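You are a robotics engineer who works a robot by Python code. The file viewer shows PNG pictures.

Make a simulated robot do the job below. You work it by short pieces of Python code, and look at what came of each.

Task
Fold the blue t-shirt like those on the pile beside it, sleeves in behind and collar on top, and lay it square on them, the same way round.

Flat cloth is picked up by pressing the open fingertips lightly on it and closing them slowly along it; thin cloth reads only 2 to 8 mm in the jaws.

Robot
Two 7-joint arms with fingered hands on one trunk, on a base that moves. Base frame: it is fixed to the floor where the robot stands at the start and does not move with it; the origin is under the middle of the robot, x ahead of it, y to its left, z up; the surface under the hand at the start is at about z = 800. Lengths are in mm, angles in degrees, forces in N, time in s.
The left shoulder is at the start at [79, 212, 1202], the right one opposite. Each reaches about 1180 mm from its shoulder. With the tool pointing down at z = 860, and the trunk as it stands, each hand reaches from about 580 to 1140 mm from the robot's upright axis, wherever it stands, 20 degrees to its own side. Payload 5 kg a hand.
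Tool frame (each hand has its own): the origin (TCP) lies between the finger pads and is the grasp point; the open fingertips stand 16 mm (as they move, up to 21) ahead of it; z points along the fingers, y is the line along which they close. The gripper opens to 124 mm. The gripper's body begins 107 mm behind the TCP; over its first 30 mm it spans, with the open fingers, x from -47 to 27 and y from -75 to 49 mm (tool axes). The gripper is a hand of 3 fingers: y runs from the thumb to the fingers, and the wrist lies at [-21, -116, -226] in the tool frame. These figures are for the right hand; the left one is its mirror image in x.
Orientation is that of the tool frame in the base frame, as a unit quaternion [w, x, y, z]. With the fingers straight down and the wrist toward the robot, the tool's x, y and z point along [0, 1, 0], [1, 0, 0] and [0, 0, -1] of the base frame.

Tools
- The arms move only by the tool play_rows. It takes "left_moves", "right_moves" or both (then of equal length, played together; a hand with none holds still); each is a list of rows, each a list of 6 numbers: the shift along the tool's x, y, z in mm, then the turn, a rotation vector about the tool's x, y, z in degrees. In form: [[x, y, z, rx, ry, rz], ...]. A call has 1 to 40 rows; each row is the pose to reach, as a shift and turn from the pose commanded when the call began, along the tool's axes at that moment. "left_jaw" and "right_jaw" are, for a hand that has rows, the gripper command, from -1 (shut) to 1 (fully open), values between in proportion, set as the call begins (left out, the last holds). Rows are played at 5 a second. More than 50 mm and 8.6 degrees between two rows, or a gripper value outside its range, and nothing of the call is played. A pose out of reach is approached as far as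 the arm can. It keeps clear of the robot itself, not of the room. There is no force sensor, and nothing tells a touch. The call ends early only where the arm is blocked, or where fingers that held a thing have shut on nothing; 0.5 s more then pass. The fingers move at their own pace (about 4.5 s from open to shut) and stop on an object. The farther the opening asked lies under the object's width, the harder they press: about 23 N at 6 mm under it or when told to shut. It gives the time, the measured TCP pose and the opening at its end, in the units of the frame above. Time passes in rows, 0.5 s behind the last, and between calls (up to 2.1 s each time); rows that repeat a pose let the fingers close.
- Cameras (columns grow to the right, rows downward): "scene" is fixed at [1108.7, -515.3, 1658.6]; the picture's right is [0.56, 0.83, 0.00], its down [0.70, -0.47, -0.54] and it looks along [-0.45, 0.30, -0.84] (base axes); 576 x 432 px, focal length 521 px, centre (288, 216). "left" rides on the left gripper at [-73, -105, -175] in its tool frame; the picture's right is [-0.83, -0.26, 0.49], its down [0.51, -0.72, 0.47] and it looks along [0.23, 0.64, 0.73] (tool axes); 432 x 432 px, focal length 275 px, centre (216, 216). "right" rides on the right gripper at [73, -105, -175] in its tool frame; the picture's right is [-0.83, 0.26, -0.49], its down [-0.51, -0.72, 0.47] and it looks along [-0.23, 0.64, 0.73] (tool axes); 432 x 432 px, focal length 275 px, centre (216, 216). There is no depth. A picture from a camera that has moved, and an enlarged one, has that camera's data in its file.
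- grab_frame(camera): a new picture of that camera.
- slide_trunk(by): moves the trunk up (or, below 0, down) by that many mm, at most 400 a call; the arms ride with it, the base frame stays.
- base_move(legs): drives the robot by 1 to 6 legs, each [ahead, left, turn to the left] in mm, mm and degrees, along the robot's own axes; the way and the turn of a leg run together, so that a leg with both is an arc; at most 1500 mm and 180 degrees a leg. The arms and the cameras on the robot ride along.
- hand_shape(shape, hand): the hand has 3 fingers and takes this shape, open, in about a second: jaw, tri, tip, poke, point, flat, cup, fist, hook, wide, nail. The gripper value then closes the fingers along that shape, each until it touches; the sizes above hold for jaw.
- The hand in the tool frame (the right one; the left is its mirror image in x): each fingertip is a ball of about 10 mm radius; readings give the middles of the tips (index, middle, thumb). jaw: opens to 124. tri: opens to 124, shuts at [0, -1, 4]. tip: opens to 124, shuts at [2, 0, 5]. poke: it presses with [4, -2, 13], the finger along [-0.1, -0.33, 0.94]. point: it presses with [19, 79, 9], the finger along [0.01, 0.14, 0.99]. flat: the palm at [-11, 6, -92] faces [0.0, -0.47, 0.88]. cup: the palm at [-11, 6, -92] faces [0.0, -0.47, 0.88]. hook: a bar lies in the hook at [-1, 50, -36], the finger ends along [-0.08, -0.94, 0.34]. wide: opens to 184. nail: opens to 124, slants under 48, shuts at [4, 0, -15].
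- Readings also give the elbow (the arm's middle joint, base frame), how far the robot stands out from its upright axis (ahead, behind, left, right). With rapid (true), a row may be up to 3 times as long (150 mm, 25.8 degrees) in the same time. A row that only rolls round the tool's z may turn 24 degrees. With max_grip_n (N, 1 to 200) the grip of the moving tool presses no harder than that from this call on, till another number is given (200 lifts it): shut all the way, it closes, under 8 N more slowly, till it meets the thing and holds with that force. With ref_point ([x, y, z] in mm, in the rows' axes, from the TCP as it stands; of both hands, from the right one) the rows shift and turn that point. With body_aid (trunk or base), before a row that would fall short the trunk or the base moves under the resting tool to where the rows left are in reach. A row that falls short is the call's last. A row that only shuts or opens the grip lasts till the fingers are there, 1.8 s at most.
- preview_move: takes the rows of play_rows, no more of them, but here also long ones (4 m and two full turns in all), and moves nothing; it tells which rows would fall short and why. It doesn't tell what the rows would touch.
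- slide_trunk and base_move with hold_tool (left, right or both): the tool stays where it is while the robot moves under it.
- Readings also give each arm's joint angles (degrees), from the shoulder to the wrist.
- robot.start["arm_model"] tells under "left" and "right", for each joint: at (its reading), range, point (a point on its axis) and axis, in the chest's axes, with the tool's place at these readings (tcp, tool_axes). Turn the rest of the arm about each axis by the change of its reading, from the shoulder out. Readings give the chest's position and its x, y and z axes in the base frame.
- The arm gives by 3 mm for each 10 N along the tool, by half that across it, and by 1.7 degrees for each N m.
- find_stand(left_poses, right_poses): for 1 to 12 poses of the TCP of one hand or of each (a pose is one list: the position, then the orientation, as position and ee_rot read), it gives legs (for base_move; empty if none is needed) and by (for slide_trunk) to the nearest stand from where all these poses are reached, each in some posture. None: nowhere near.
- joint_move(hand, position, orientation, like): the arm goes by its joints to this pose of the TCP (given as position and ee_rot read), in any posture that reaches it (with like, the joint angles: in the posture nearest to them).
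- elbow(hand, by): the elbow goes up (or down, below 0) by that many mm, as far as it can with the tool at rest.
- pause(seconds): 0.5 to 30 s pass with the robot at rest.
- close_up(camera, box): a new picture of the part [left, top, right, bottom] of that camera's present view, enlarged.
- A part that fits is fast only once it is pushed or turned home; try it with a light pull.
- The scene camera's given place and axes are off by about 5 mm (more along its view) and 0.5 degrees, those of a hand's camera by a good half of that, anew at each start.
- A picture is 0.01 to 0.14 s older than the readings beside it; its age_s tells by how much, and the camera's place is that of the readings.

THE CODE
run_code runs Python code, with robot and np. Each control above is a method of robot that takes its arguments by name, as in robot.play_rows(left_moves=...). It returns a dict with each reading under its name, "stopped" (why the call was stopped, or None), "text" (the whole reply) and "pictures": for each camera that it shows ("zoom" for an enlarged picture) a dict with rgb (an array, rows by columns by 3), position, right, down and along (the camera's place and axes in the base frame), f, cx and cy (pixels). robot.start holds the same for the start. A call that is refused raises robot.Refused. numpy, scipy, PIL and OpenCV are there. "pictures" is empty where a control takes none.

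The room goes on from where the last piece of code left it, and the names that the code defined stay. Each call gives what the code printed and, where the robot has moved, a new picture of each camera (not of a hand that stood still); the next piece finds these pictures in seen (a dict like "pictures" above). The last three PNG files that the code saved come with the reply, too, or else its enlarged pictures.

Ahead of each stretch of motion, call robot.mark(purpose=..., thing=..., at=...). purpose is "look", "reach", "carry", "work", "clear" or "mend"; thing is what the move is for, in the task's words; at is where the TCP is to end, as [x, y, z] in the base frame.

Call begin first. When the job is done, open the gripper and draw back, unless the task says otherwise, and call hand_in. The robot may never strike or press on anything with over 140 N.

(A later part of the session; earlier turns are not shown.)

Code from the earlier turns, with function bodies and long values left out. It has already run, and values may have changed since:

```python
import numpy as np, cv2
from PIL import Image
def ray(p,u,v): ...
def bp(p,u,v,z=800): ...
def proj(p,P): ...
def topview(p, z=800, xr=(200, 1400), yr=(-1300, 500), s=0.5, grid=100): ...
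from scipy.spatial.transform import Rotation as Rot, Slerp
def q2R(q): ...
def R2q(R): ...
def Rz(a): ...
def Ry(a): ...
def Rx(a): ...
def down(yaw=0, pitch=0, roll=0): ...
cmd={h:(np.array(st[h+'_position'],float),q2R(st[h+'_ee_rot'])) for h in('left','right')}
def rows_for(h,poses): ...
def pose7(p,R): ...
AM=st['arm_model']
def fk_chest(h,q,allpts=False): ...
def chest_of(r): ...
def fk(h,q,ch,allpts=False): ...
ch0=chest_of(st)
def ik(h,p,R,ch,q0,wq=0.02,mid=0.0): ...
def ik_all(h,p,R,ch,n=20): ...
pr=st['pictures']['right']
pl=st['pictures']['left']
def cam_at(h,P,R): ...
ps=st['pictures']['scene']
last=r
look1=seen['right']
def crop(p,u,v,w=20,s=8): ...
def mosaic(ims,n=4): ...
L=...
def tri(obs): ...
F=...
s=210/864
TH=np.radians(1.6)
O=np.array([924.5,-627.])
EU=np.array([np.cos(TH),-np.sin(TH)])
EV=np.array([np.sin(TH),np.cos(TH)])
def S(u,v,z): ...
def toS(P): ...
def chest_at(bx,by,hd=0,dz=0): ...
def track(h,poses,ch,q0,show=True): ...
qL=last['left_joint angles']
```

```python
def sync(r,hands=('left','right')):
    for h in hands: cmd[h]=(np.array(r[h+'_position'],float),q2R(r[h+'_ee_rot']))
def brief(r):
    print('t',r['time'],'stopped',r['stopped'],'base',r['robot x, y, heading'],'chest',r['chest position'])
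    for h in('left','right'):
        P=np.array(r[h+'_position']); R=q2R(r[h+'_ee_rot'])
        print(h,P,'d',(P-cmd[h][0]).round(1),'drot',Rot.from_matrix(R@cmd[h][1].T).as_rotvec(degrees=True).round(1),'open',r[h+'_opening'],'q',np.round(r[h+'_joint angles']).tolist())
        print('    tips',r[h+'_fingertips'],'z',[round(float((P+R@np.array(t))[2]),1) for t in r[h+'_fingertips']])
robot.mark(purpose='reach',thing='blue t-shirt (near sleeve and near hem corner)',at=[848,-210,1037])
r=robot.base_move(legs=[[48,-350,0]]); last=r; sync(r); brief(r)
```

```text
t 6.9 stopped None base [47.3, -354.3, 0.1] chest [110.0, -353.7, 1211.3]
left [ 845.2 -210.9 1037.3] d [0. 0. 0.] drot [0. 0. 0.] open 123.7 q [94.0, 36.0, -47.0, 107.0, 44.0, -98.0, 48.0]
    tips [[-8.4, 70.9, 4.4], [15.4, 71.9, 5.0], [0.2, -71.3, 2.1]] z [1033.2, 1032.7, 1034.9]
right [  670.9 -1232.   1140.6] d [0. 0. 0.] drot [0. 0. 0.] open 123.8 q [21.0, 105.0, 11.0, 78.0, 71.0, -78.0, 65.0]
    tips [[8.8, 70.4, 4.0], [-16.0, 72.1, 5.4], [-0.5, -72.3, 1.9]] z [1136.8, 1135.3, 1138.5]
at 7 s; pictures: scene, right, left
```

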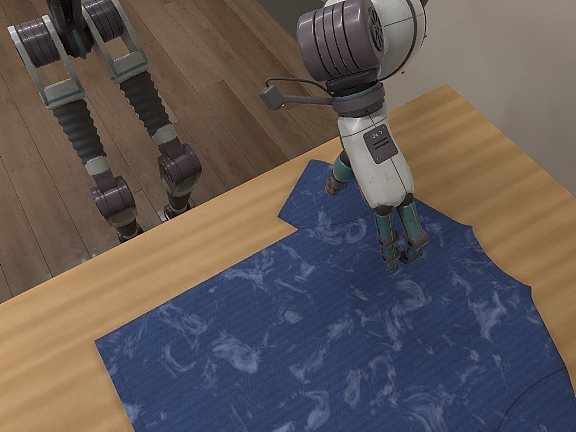

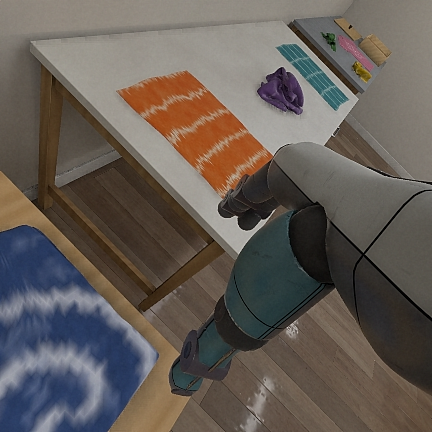

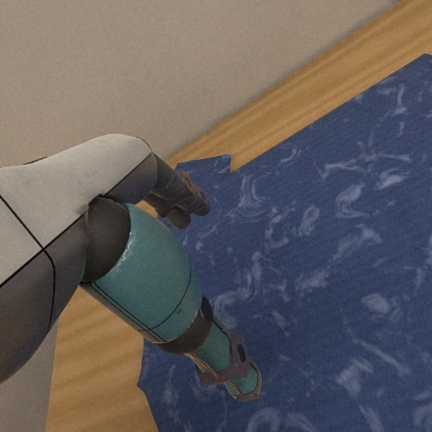

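```python
look2=seen['right']; pl2=seen['left']
def sweep(a,b,xr,yr,zs,s=1.0):
    out=[]
    for z in zs:
        A=cv2.cvtColor(topview(a,z,xr,yr,s,0),cv2.COLOR_RGB2GRAY).astype(np.float32); B=cv2.cvtColor(topview(b,z,xr,yr,s,0),cv2.COLOR_RGB2GRAY).astype(np.float32)
        A=cv2.GaussianBlur(A,(0,0),1.5)-cv2.GaussianBlur(A,(0,0),12); B=cv2.GaussianBlur(B,(0,0),1.5)-cv2.GaussianBlur(B,(0,0),12)
        m=15; res=cv2.matchTemplate(A,B[m:-m,m:-m],cv2.TM_CCOEFF_NORMED); _,mx,_,loc=cv2.minMaxLoc(res)
        out.append((z,round(float(res[m,m]),2),round(mx,2),'dx',-(loc[1]-m)/s,'dy',-(loc[0]-m)/s))
    return out
for o in sweep(look1,look2,(660,830),(-1230,-1110),range(810,846,5)): print(o)
print()
for o in sweep(pl,pl2,(950,1150),(-200,-60),range(785,811,5)): print(o)
print()
for o in sweep(ps,pl2,(800,1000),(-380,-220),range(785,811,5)): print(o)
print()
for o in sweep(ps,pr,(700,900),(-560,-300),range(785,811,5)): print(o)
Image.fromarray(np.hstack([topview(p,z=825,xr=(500,1000),yr=(-1350,-930),s=1.5,grid=50) for p in (look1,look2)])).save('c.png')
```

```text
(810, 0.24, 0.89, 'dx', 3.0, 'dy', -11.0)
(815, 0.49, 0.89, 'dx', 2.0, 'dy', -7.0)
(820, 0.75, 0.89, 'dx', 2.0, 'dy', -4.0)
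(825, 0.88, 0.89, 'dx', 1.0, 'dy', 0.0)
(830, 0.79, 0.89, 'dx', 1.0, 'dy', 3.0)
(835, 0.6, 0.89, 'dx', 0.0, 'dy', 7.0)
(840, 0.38, 0.88, 'dx', 0.0, 'dy', 10.0)
(845, 0.18, 0.88, 'dx', -1.0, 'dy', 14.0)

(785, -0.2, 0.45, 'dx', -2.0, 'dy', -15.0)
(790, -0.14, 0.57, 'dx', -2.0, 'dy', -14.0)
(795, -0.02, 0.56, 'dx', -3.0, 'dy', -10.0)
(800, 0.15, 0.55, 'dx', -3.0, 'dy', -5.0)
(805, 0.31, 0.54, 'dx', -4.0, 'dy', -1.0)
(810, 0.2, 0.54, 'dx', -5.0, 'dy', 4.0)

(785, -0.08, 0.87, 'dx', -15.0, 'dy', 0.0)
(790, 0.04, 0.9, 'dx', -12.0, 'dy', -1.0)
(795, 0.15, 0.92, 'dx', -9.0, 'dy', -3.0)
(800, 0.32, 0.93, 'dx', -6.0, 'dy', -4.0)
(805, 0.52, 0.94, 'dx', -3.0, 'dy', -6.0)
(810, 0.53, 0.94, 'dx', 1.0, 'dy', -7.0)

(785, -0.04, 0.38, 'dx', -15.0, 'dy', -1.0)
(790, 0.1, 0.88, 'dx', -15.0, 'dy', -2.0)
(795, 0.25, 0.88, 'dx', -8.0, 'dy', -3.0)
(800, 0.67, 0.87, 'dx', -2.0, 'dy', -3.0)
(805, 0.36, 0.84, 'dx', 5.0, 'dy', -3.0)
(810, 0.12, 0.81, 'dx', 12.0, 'dy', -4.0)
at 7 s; pictures: c.png
```

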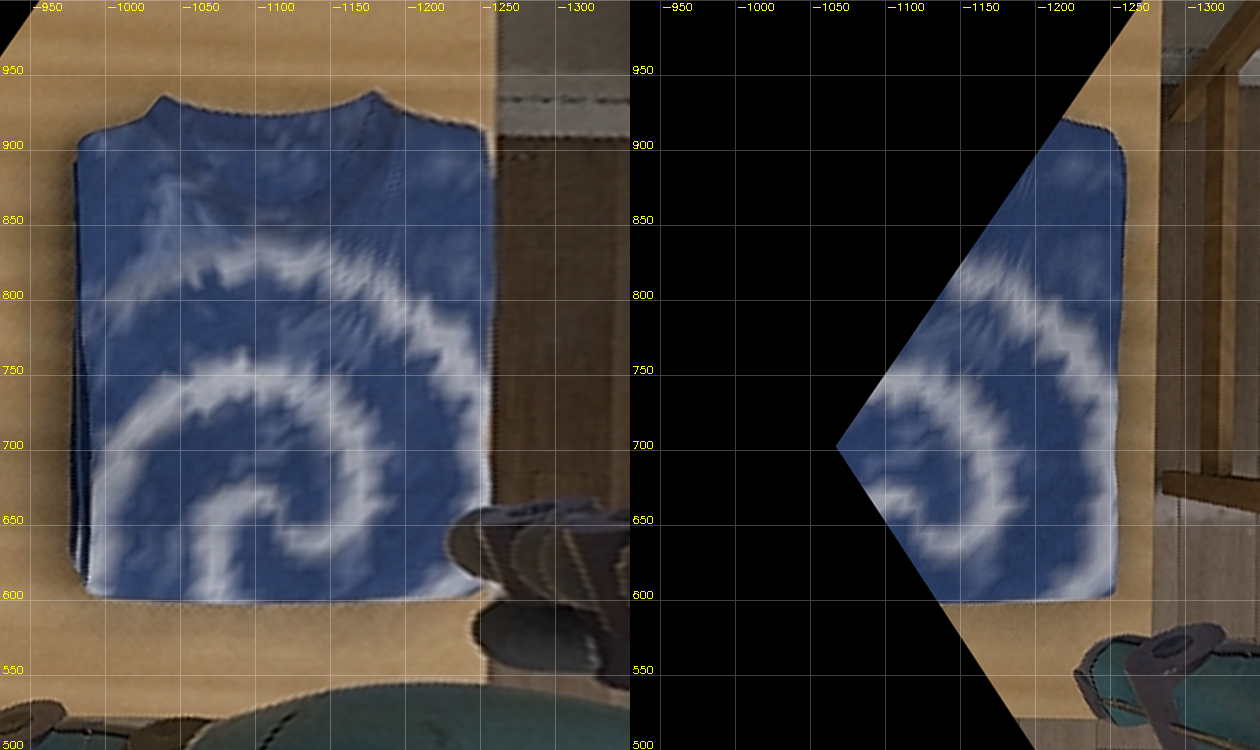

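```python
from scipy.interpolate import CubicSpline, PchipInterpolator
def jaw(w): return float(np.clip(-1+2*w/124,-1,1))
def ease(n,k=0.7):
    t=np.arange(1,n+1)/n; return (1-k)*t+k*(0.5-0.5*np.cos(np.pi*t))
def curve(keys,n,k=0.7,ts=None):
    # keys: [(P,R),...] starting with the present pose
    P=np.array([np.asarray(a[0],float) for a in keys]); 
    if ts is None:
        d=np.r_[0,np.cumsum(np.linalg.norm(np.diff(P,axis=0),axis=1)+1e-3)]; ts=d/d[-1]
    f=PchipInterpolator(ts,P); s=Slerp(ts,Rot.from_matrix([a[1] for a in keys])); e=np.clip(ease(n,k),0,1)
    return [(f(t),s(t).as_matrix()) for t in e]
def play(L=None,R=None,lj=None,rj=None,preview=False,**kw):
    global last
    a={}
    if L is not None: a['left_moves']=rows_for('left',L)
    if R is not None: a['right_moves']=rows_for('right',R)
    if preview:
        for h,T in(('left',L),('right',R)):
            if T is None: continue
            TT=[cmd[h]]+list(T)
            print(h,'max step',round(max(np.linalg.norm(np.array(b[0])-np.array(a_[0])) for a_,b in zip(TT,TT[1:])),1),round(max(np.degrees(Rot.from_matrix(a_[1].T@b[1]).magnitude()) for a_,b in zip(TT,TT[1:])),1))
        t=robot.preview_move(**a)['text']; print(t); return t
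    if lj is not None: a['left_jaw']=lj
    if rj is not None: a['right_jaw']=rj
    r=robot.play_rows(**a,**kw); last=r
    if L is not None: cmd['left']=(np.array(L[-1][0],float),L[-1][1])
    if R is not None: cmd['right']=(np.array(R[-1][0],float),R[-1][1])
    brief(r)
    if r['stopped']: print(r['text'])
    return r
gL=np.array([597,-98,850.]); gR=S(-215,24,850)
L=curve([cmd['left'],((680,-130,950),down(-1)),(gL,down(-1.6))],22)
R=curve([cmd['right'],((700,-760,990),down(-18)),(gR,down(-1.6))],22)
t=play(L,R,preview=True)
if 'short' not in t:
    robot.mark(purpose='reach',thing='blue t-shirt (near sleeve and near hem corner)',at=gL.tolist())
    r=play(L,R,jaw(46),jaw(46))
```

```text
left max step 20.8 0.1
right max step 44.5 4.9
every row is in reach
left fingertips at the last pose, as now bent (base frame): [[668.0, -109.0, 846.0], [669.0, -84.0, 845.0], [525.0, -97.0, 848.0]]
right fingertips at the last pose, as now bent (base frame): [[782.0, -590.0, 846.0], [782.0, -615.0, 845.0], [639.0, -595.0, 848.0]]
t 11.8 stopped None base [47.4, -354.6, 0.1] chest [110.2, -354.5, 1211.8]
left [596.8 -98.7 850.2] d [-0.2 -0.7  0.2] drot [ 0.   0.2 -0. ] open 45.9 q [57.0, 69.0, -42.0, 140.0, 36.0, -78.0, 61.0]
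    tips [[-8.3, 32.8, 5.3], [16.4, 33.4, 4.9], [-0.2, -33.5, 3.9]] z [844.8, 845.2, 846.4]
right [ 710.7 -597.2  849.6] d [ 0.4 -0.2 -0.4] drot [-0.1 -0.1 -0. ] open 45.5 q [-28.0, 130.0, 32.0, 126.0, 40.0, -48.0, 100.0]
    tips [[7.8, 32.2, 5.3], [-15.2, 31.9, 4.5], [0.1, -33.9, 4.1]] z [844.3, 845.2, 845.5]
at 12 s; pictures: scene, right, left
```

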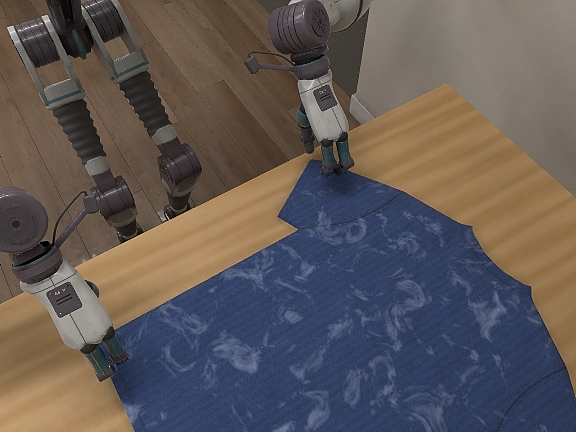

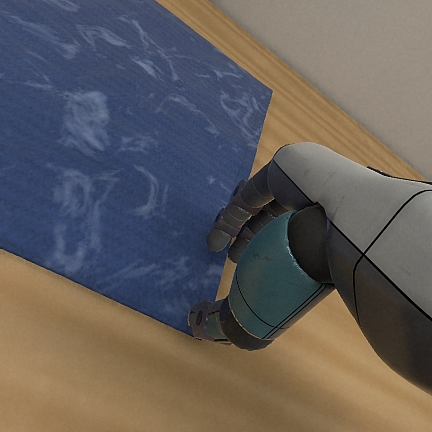

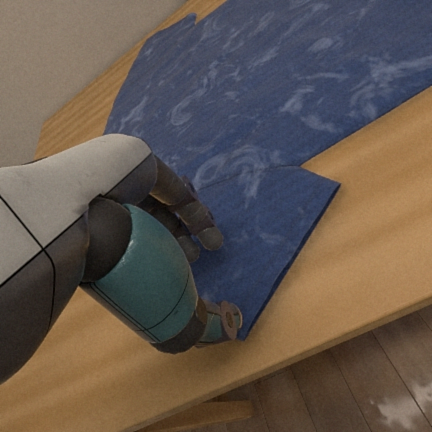

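```python
h1=dict(seen)
zl=robot.close_up(camera='left',box=[170,160,370,360])['pictures']['zoom']
zr=robot.close_up(camera='right',box=[110,190,290,370])['pictures']['zoom']
Image.fromarray(np.hstack([zl['rgb'],zr['rgb']])).resize((1728,864),Image.LANCZOS).save('a.png')
Image.fromarray(np.hstack([topview(h1['left'],802,(500,800),(-300,0),2,50),topview(h1['right'],802,(600,900),(-700,-400),2,50)])).save('b.png')
for o in sweep(pr,h1['right'],(710,900),(-560,-420),range(794,811,3)): print(o)
print()
for o in sweep(pl2,h1['left'],(850,1000),(-330,-200),range(794,811,3)): print(o)
print()
for o in sweep(h1['right'],h1['left'],(720,900),(-500,-380),range(794,811,3)): print(o)
```

```text
(794, 0.92, 0.96, 'dx', 1.0, 'dy', 1.0)
(797, 0.88, 0.96, 'dx', 0.0, 'dy', 2.0)
(800, 0.8, 0.97, 'dx', 0.0, 'dy', 3.0)
(803, 0.7, 0.96, 'dx', 0.0, 'dy', 3.0)
(806, 0.59, 0.96, 'dx', -1.0, 'dy', 4.0)
(809, 0.48, 0.96, 'dx', -1.0, 'dy', 5.0)

(794, -0.08, 0.68, 'dx', -15.0, 'dy', 9.0)
(797, -0.03, 0.77, 'dx', -13.0, 'dy', 8.0)
(800, 0.12, 0.77, 'dx', -9.0, 'dy', 7.0)
(803, 0.37, 0.8, 'dx', -5.0, 'dy', 5.0)
(806, 0.62, 0.82, 'dx', 0.0, 'dy', 4.0)
(809, 0.41, 0.82, 'dx', 5.0, 'dy', 3.0)

(794, -0.08, 0.11, 'dx', 15.0, 'dy', -15.0)
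(797, -0.09, 0.04, 'dx', -15.0, 'dy', 15.0)
(800, -0.08, 0.08, 'dx', -15.0, 'dy', 13.0)
(803, 0.01, 0.11, 'dx', -15.0, 'dy', 8.0)
(806, 0.09, 0.13, 'dx', -15.0, 'dy', 2.0)
(809, 0.14, 0.16, 'dx', -15.0, 'dy', -3.0)
at 12 s; pictures: a.png, b.png
```

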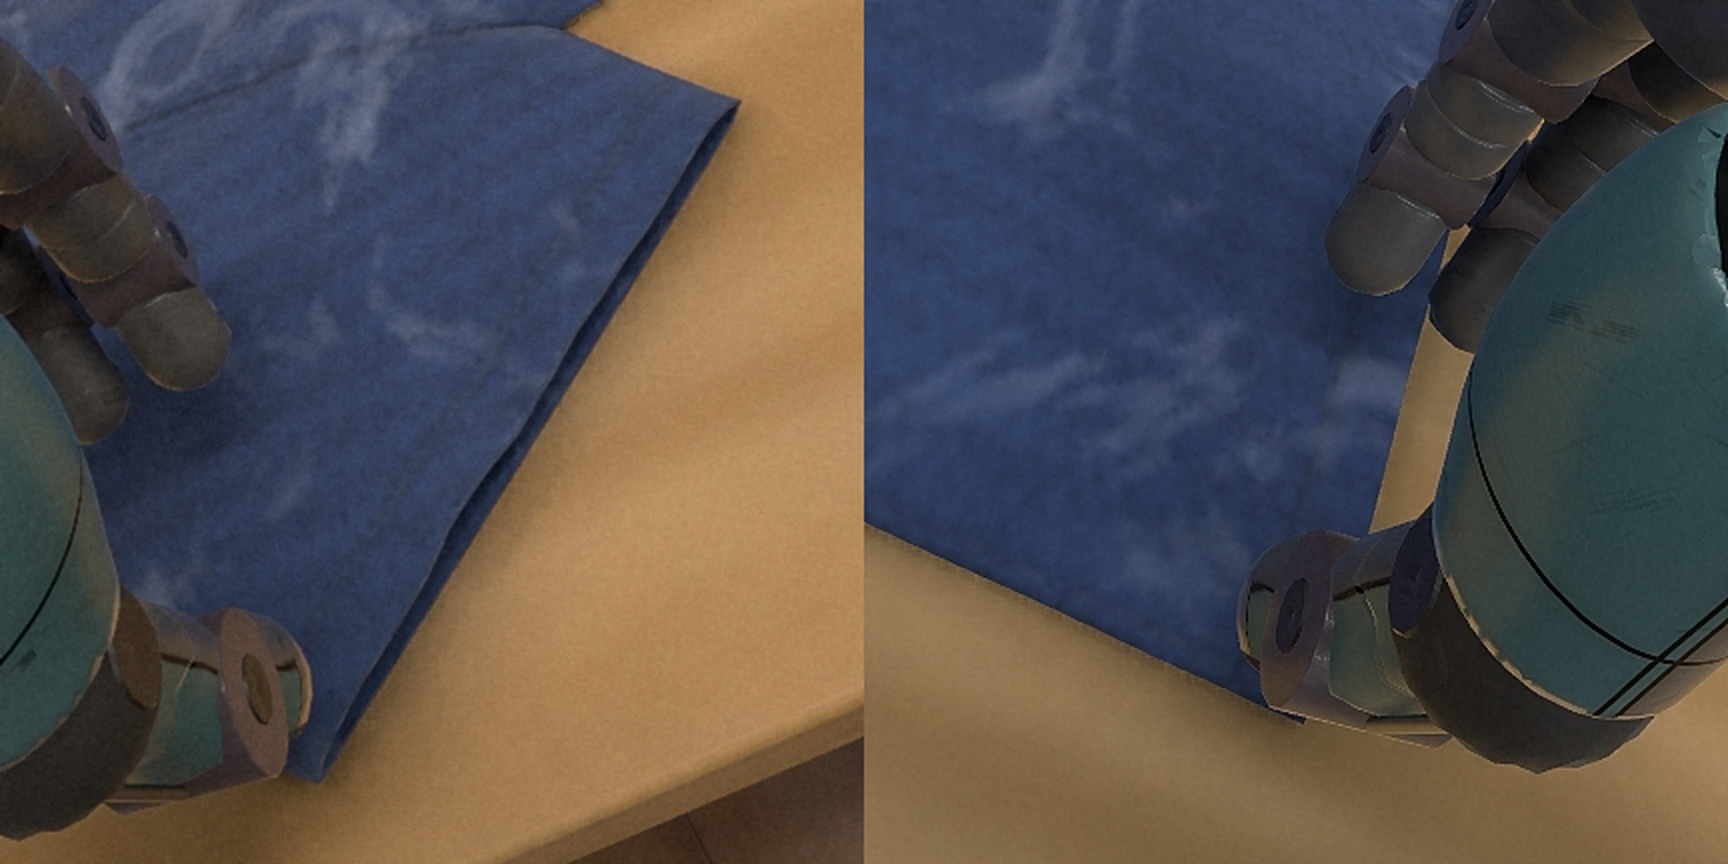

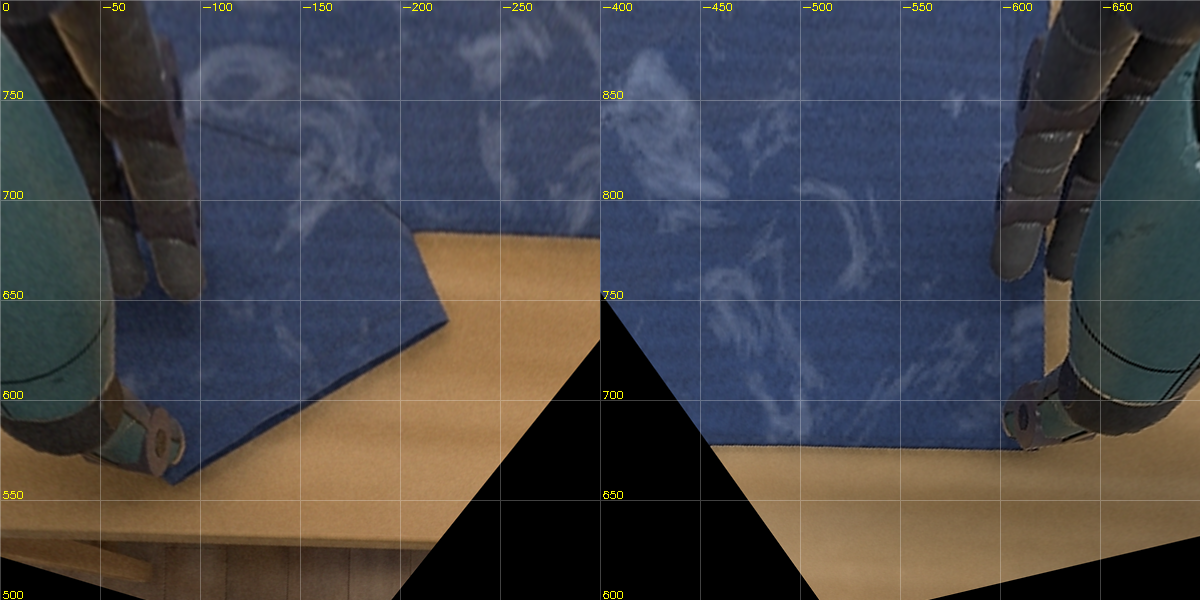

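```python
Rg=down(-1.6,1.1)
gL=np.array([600,-89,815.]); gR=np.array([713,-597,815.])
L=curve([cmd['left'],(gL,Rg)],6,k=1); R=curve([cmd['right'],(gR,Rg)],6,k=1)
r=play(L,R)
def zoom2(name='a.png',bl=[150,190,330,370],br=[102,190,282,370]):
    zl=robot.close_up(camera='left',box=bl)['pictures']['zoom']; zr=robot.close_up(camera='right',box=br)['pictures']['zoom']
    Image.fromarray(np.hstack([zl['rgb'],zr['rgb']])).resize((1296,648),Image.LANCZOS).save(name)
zoom2()
```

```text
t 13.5 stopped None base [47.4, -354.6, 0.1] chest [109.9, -354.7, 1211.3]
left [600.4 -90.2 815.5] d [ 0.4 -1.2  0.5] drot [-0.1  0.2 -0. ] open 45.9 q [54.0, 70.0, -44.0, 138.0, 31.0, -72.0, 62.0]
    tips [[-8.3, 32.8, 5.3], [16.4, 33.4, 4.9], [-0.2, -33.5, 3.9]] z [810.7, 811.1, 811.1]
right [ 713.5 -597.2  815.6] d [ 0.5 -0.2  0.6] drot [ 0.1  0.  -0. ] open 45.5 q [-34.0, 130.0, 33.0, 124.0, 34.0, -49.0, 103.0]
    tips [[7.8, 32.2, 5.3], [-15.2, 31.9, 4.5], [0.1, -33.9, 4.1]] z [810.9, 811.7, 810.9]
at 13 s; pictures: scene, right, left, a.png
```

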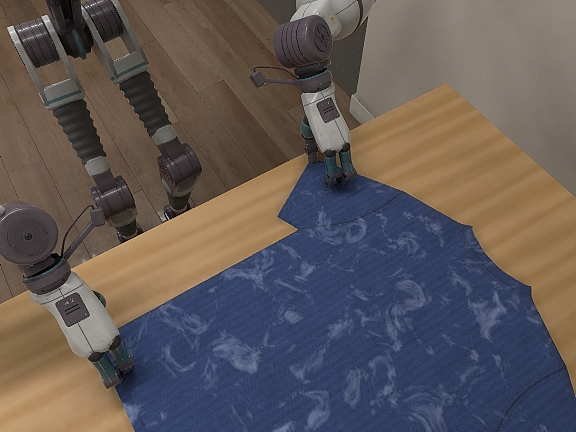

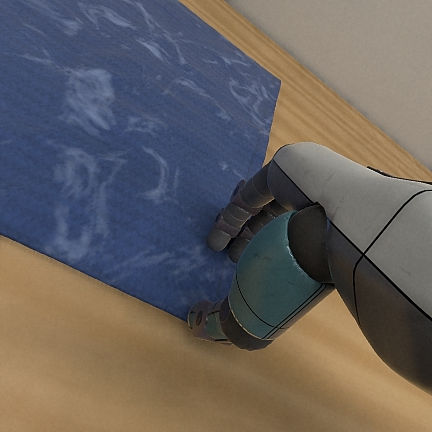

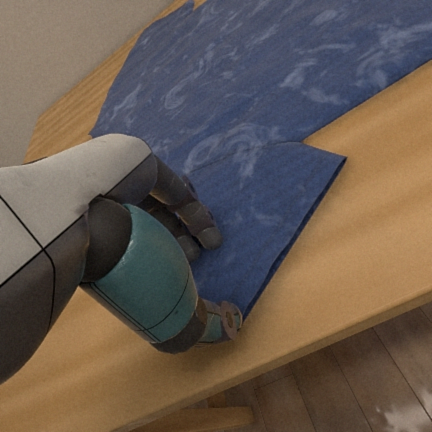

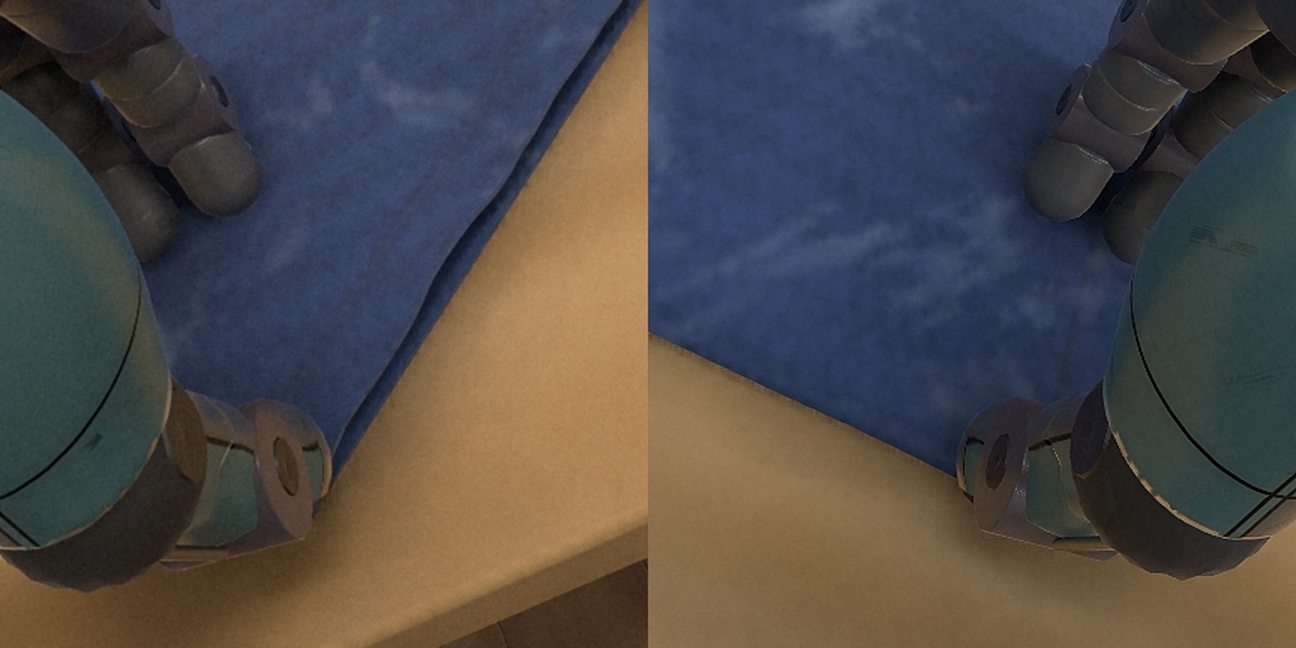

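```python
h2=dict(seen)
def sweep2(a,b,xr,yr,zs,s=2.0):
    for z in zs:
        ims=[]
        for p in(a,b):
            A=cv2.cvtColor(topview(p,z,xr,yr,s,0),cv2.COLOR_RGB2GRAY).astype(np.float32)
            ims.append(cv2.GaussianBlur(A,(0,0),2)-cv2.GaussianBlur(A,(0,0),16))
        m=14; res=cv2.matchTemplate(ims[0],ims[1][m:-m,m:-m],cv2.TM_CCOEFF_NORMED); _,mx,_,loc=cv2.minMaxLoc(res)
        print(z,round(float(res[m,m]),2),round(mx,2),'dx',-(loc[1]-m)/s,'dy',-(loc[0]-m)/s)
sweep2(h1['left'],h2['left'],(690,830),(-260,-130),range(790,812,3)); print()
sweep2(h1['right'],h2['right'],(720,900),(-560,-440),range(790,812,3))
```

```text
790 0.6 0.92 dx -2.5 dy 1.5
793 0.67 0.93 dx -2.5 dy 1.5
796 0.76 0.92 dx -1.5 dy 1.5
799 0.84 0.93 dx -1.0 dy 1.0
802 0.89 0.93 dx -0.5 dy 1.0
805 0.91 0.92 dx 0.5 dy 0.5
808 0.88 0.92 dx 1.0 dy 0.5
811 0.81 0.92 dx 1.5 dy 0.0

790 0.84 0.96 dx -1.5 dy 0.0
793 0.9 0.97 dx -1.0 dy 0.0
796 0.95 0.97 dx -0.5 dy 0.0
799 0.97 0.97 dx 0.0 dy 0.0
802 0.96 0.97 dx 0.5 dy 0.0
805 0.93 0.96 dx 1.0 dy 0.0
808 0.87 0.96 dx 1.5 dy 0.5
811 0.79 0.96 dx 2.0 dy 0.5
at 13 s; pictures: none, as the robot has not moved
```

```python
gL[2]=810; gR[2]=808.5
r=play(curve([cmd['left'],(gL,Rg)],2),curve([cmd['right'],(gR,Rg)],2))
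zoom2()
```

```text
t 14.0 stopped None base [47.4, -354.6, 0.1] chest [108.5, -354.5, 1211.5]
left [599.6 -90.3 814.3] d [-0.4 -1.3  4.3] drot [-0.1  0.1 -0. ] open 46.3 q [54.0, 70.0, -44.0, 138.0, 31.0, -72.0, 62.0]
    tips [[-8.3, 32.8, 5.3], [16.4, 33.4, 4.9], [-0.5, -33.0, 2.9]] z [809.6, 809.9, 810.8]
right [ 713.5 -596.5  814.7] d [0.5 0.5 6.2] drot [ 0.3  0.2 -0. ] open 46.1 q [-34.0, 130.0, 33.0, 124.0, 34.0, -48.0, 103.0]
    tips [[7.8, 32.2, 5.3], [-15.2, 31.9, 4.5], [0.1, -34.2, 4.2]] z [809.9, 810.6, 810.0]
at 14 s; pictures: scene, a.png
```

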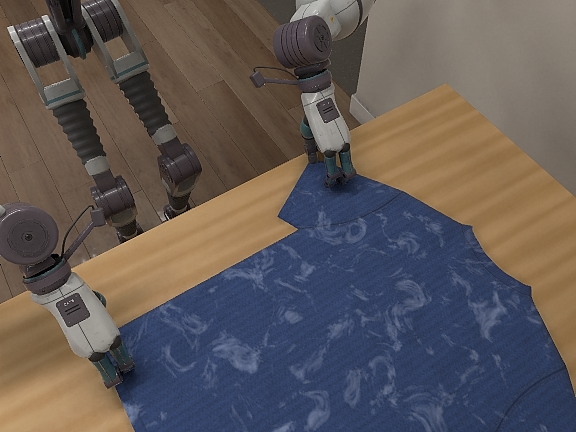

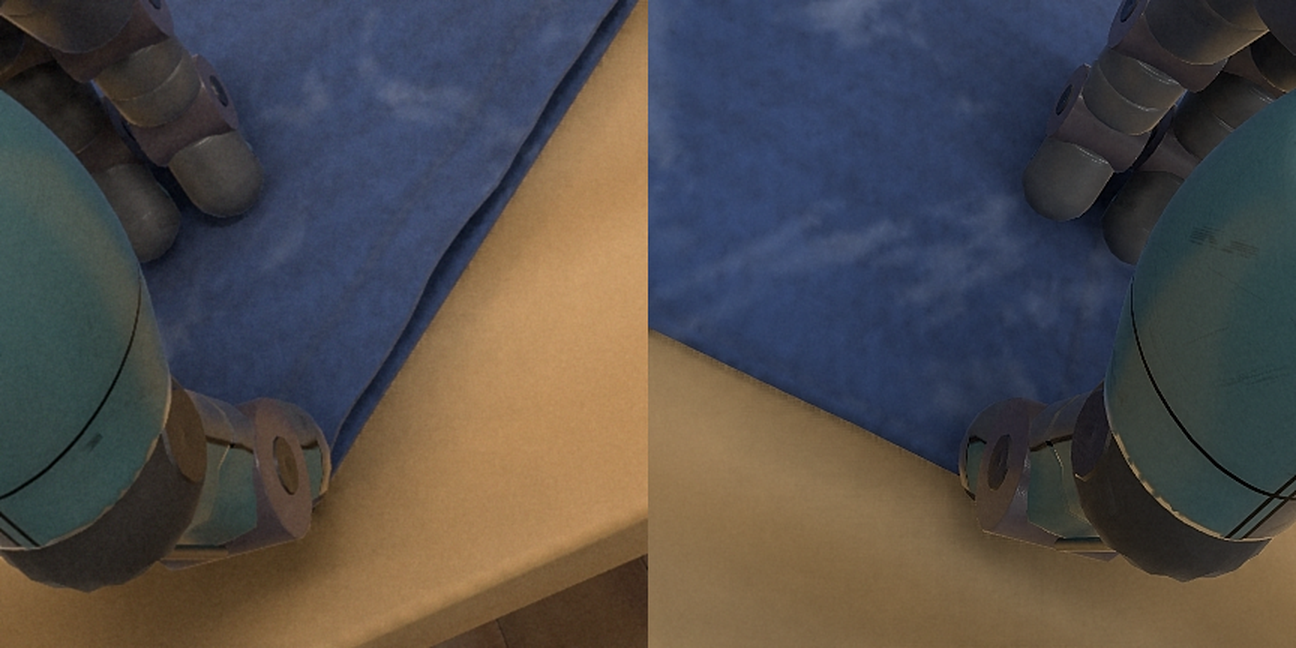

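```python
def slide(h,dxy,z,n=8,hold=2):
    p,Rr=cmd[h]; out=[]
    for i in range(1,n+1):
        q=p.copy(); q[:2]+=np.array(dxy)*i/n; q[2]=z; out.append((q,Rr))
    return out+[out[-1]]*hold
robot.mark(purpose='work',thing='blue t-shirt (pinch near sleeve and hem corner)',at=[620,-90,813])
r=play(slide('left',EU*19,812.5),slide('right',EU*19,812.5),-1,-1)
zoom2()
```

```text
t 16.5 stopped None base [47.4, -354.6, 0.1] chest [109.7, -354.7, 1211.2]
left [618.6 -90.5 814.9] d [-0.4 -1.   2.4] drot [ 0.   0.1 -0. ] open 0.0 q [56.0, 68.0, -44.0, 136.0, 32.0, -73.0, 60.0]
    tips [[-8.4, 4.3, 4.3], [14.6, 2.8, 2.9], [-0.5, -15.2, 4.2]] z [810.7, 812.1, 810.4]
right [ 732.8 -597.3  815.2] d [0.8 0.2 2.7] drot [ 0.1  0.  -0. ] open 0.0 q [-34.0, 131.0, 34.0, 121.0, 35.0, -47.0, 102.0]
    tips [[8.7, 3.0, 4.9], [-15.1, 5.3, 5.2], [0.4, -15.5, 3.6]] z [810.4, 810.1, 811.3]
at 17 s; pictures: scene, right, left, a.png
```

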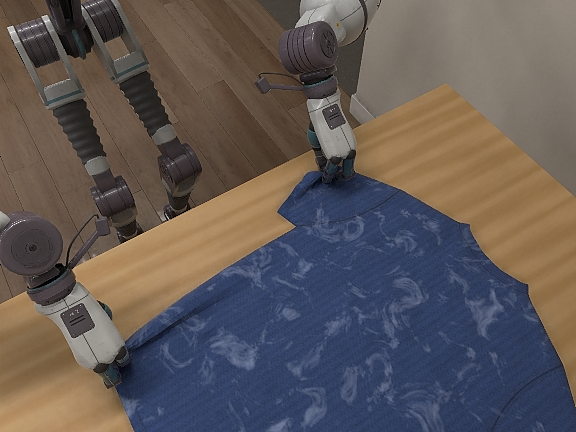

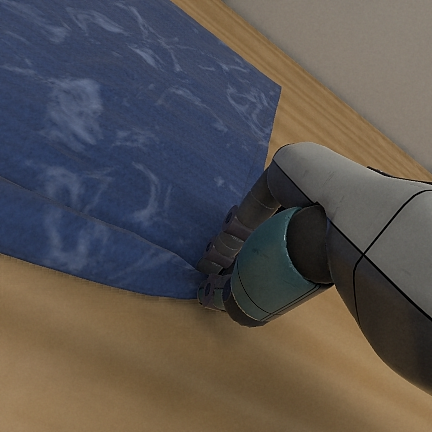

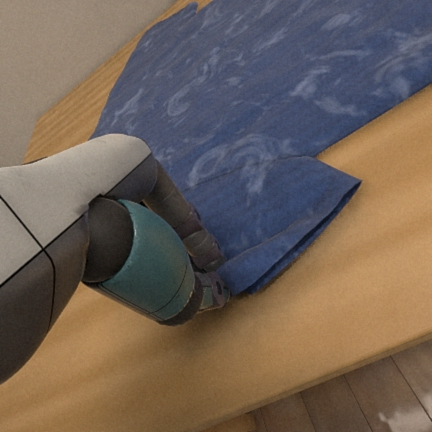

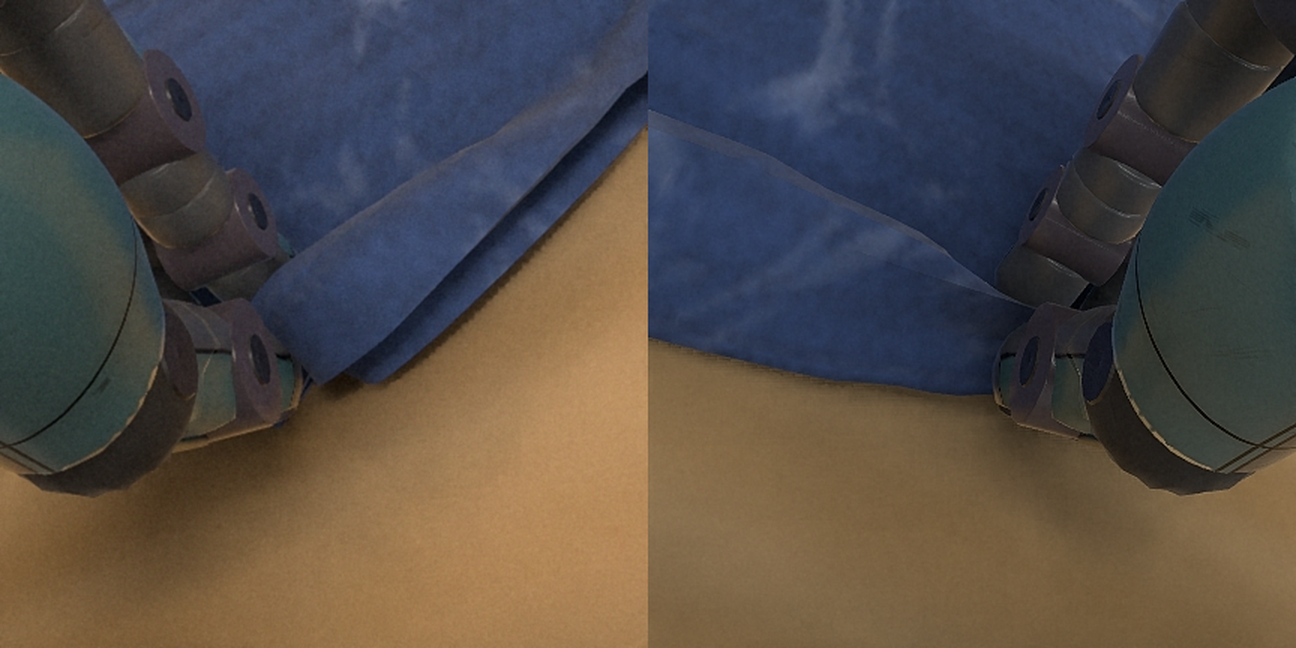

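```python
def tv_scene(p,z=804,name='b.png',xr=(500,1300),yr=(-750,150),s=1.2,lines=True):
    im=topview(p,z,xr,yr,s,50)
    def px(P): return (int(round((yr[1]-P[1])*s)),int(round((xr[1]-P[0])*s)))
    if lines:
        for u,c in((-134,(255,80,80)),(0,(80,255,80)),(134,(255,80,80))): cv2.line(im,px(S(u,-30,0)),px(S(u,730,0)),c,1)
    Image.fromarray(im).save(name)
tv_scene(seen['scene'])
for xr,yr in[((880,1050),(-150,20)),((780,950),(-450,-280)),((750,880),(-600,-470)),((1030,1130),(-220,-50))]:
    sweep2(ps,seen['scene'],xr,yr,[804],s=1.0)
```

```text
804 0.56 0.99 dx 6.0 dy 1.0
804 0.5 0.99 dx 7.0 dy 1.0
804 0.37 0.96 dx 8.0 dy 1.0
804 0.42 0.99 dx 6.0 dy 2.0
at 17 s; pictures: b.png
```

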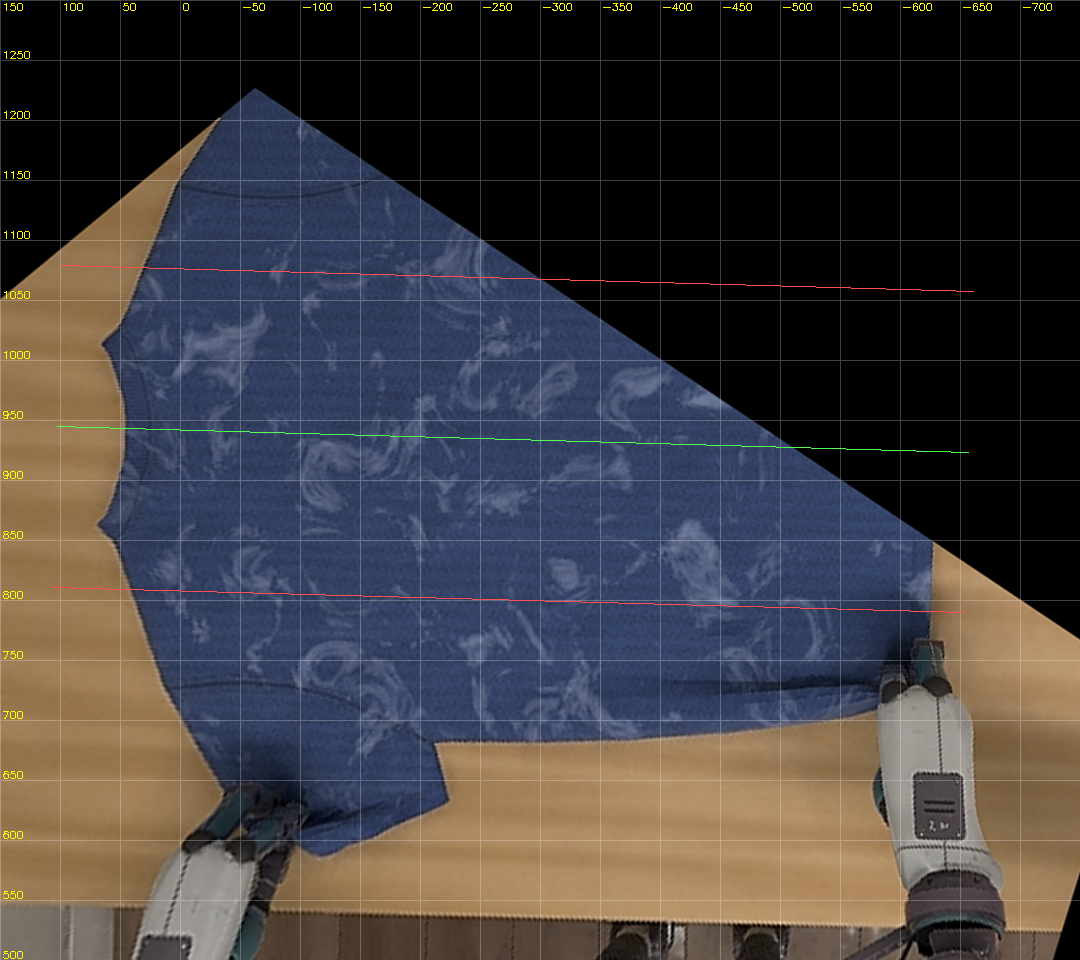

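```python
TH=np.radians(1.75); O=np.array([916.5,-628.])
EU=np.array([np.cos(TH),-np.sin(TH)]); EV=np.array([np.sin(TH),np.cos(TH)])
PIN=np.array([0,-5.5,4.3])
def pinch(h): return cmd[h][0]+cmd[h][1]@PIN
def arc(p0,p1,H,R0_,R1_,ts,rot0=0.15):
    sl=Slerp([0,1],Rot.from_matrix([R0_,R1_])); out=[]
    for t in ts:
        a=np.pi*t; w=0.5-0.5*np.cos(a); p=p0+(p1-p0)*w; p[2]+=H*np.sin(a)
        Rr=sl(float(np.clip((t-rot0)/(1-rot0),0,1))).as_matrix(); out.append((p-Rr@PIN,Rr))
    return out
pL,pR=pinch('left'),pinch('right'); print(toS(pL),toS(pR))
eL=S(44,toS(pL)[1]+3,826); eR=S(-80,toS(pR)[1]-2,824)
ts=ease(24,0.5)
AL=arc(pL,eL,150,Rg,down(-1.6,-25),ts); AR=arc(pR,eR,45,Rg,down(-1.6,-25),ts)
t=play(AL[:12],AR[:12],preview=True)
if 'short' not in t:
    robot.mark(purpose='work',thing='blue t-shirt (fold near side and sleeve in)',at=AL[-1][0].tolist())
    r=play(AL[:12],AR[:12]); zoom2(bl=[120,150,380,410],br=[52,150,312,410])
```

```text
[-319.22912408  529.11872767] [-190.76826361   24.80651552]
left max step 30.7 1.6
right max step 9.5 1.6
every row is in reach
left fingertips at the last pose, as now bent (base frame): [[805.0, -99.0, 965.0], [803.0, -79.0, 967.0], [788.0, -92.0, 969.0]]
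right fingertips at the last pose, as now bent (base frame): [[792.0, -593.0, 859.0], [791.0, -616.0, 860.0], [774.0, -601.0, 863.0]]
t 20.1 stopped None base [47.3, -354.6, 0.1] chest [109.4, -354.4, 1211.9]
left [801.  -93.8 970.6] d [-0.3 -0.2  0.2] drot [ 0.2 -0.1 -0. ] open 0.0 q [86.0, 48.0, -43.0, 107.0, 55.0, -94.0, 40.0]
    tips [[-7.1, 3.9, 4.7], [14.8, 1.6, 3.2], [1.8, -12.5, 4.3]] z [965.3, 967.2, 968.4]
right [ 788.  -599.9  864.9] d [-0.   0.3  0.5] drot [-0.1 -0.2 -0.1] open 0.0 q [-30.0, 136.0, 37.0, 109.0, 70.0, -42.0, 75.0]
    tips [[8.3, 4.9, 5.2], [-14.9, 3.7, 4.0], [-0.7, -13.2, 3.9]] z [859.0, 860.4, 863.2]
at 20 s; pictures: scene, right, left, a.png
```

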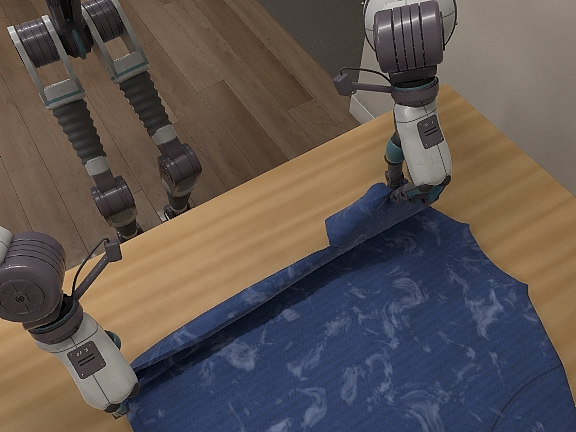

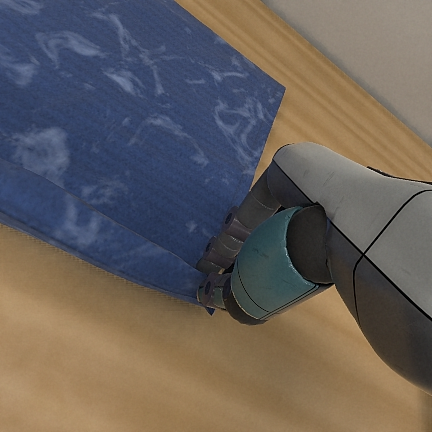

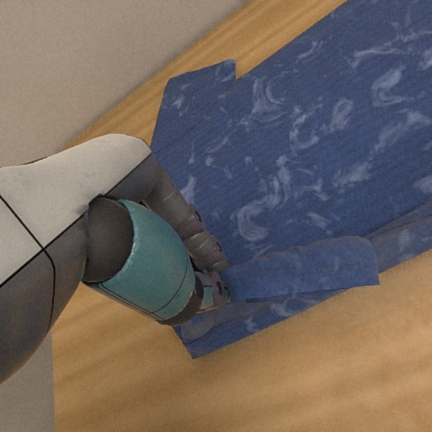

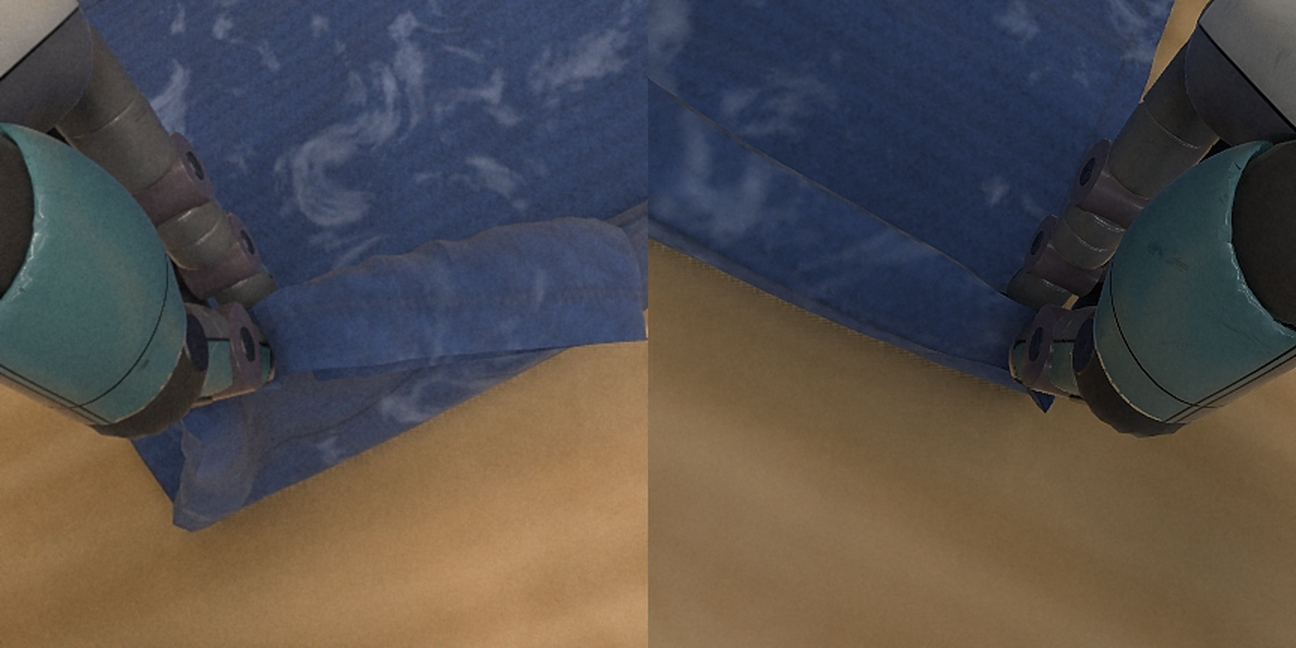

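```python
brief(last)
z=robot.close_up(camera='scene',box=[100,150,480,432])
print(z['text'])
Image.fromarray(z['pictures']['zoom']['rgb']).resize((1152,856),Image.LANCZOS).save('a.png')
tv_scene(robot.grab_frame(camera='scene')['pictures']['scene'])
t=play(AL[12:],AR[12:],preview=True)
```

```text
t 20.1 stopped None base [47.3, -354.6, 0.1] chest [109.4, -354.4, 1211.9]
left [801.  -93.8 970.6] d [-0.3 -0.2  0.2] drot [ 0.2 -0.1 -0. ] open 0.0 q [86.0, 48.0, -43.0, 107.0, 55.0, -94.0, 40.0]
    tips [[-7.1, 3.9, 4.7], [14.8, 1.6, 3.2], [1.8, -12.5, 4.3]] z [965.3, 967.2, 968.4]
right [ 788.  -599.9  864.9] d [-0.   0.3  0.5] drot [-0.1 -0.2 -0.1] open 0.0 q [-30.0, 136.0, 37.0, 109.0, 70.0, -42.0, 75.0]
    tips [[8.3, 4.9, 5.2], [-14.9, 3.7, 4.0], [-0.7, -13.2, 3.9]] z [859.0, 860.4, 863.2]
1.52 times; it has an f, cx and cy of its own
left max step 30.5 1.6
right max step 9.4 1.6
every row is in reach
left fingertips at the last pose, as now bent (base frame): [[985.0, -105.0, 821.0], [984.0, -83.0, 824.0], [970.0, -95.0, 829.0]]
right fingertips at the last pose, as now bent (base frame): [[847.0, -595.0, 819.0], [846.0, -618.0, 820.0], [830.0, -604.0, 828.0]]
at 22 s; pictures: scene, a.png, b.png
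```

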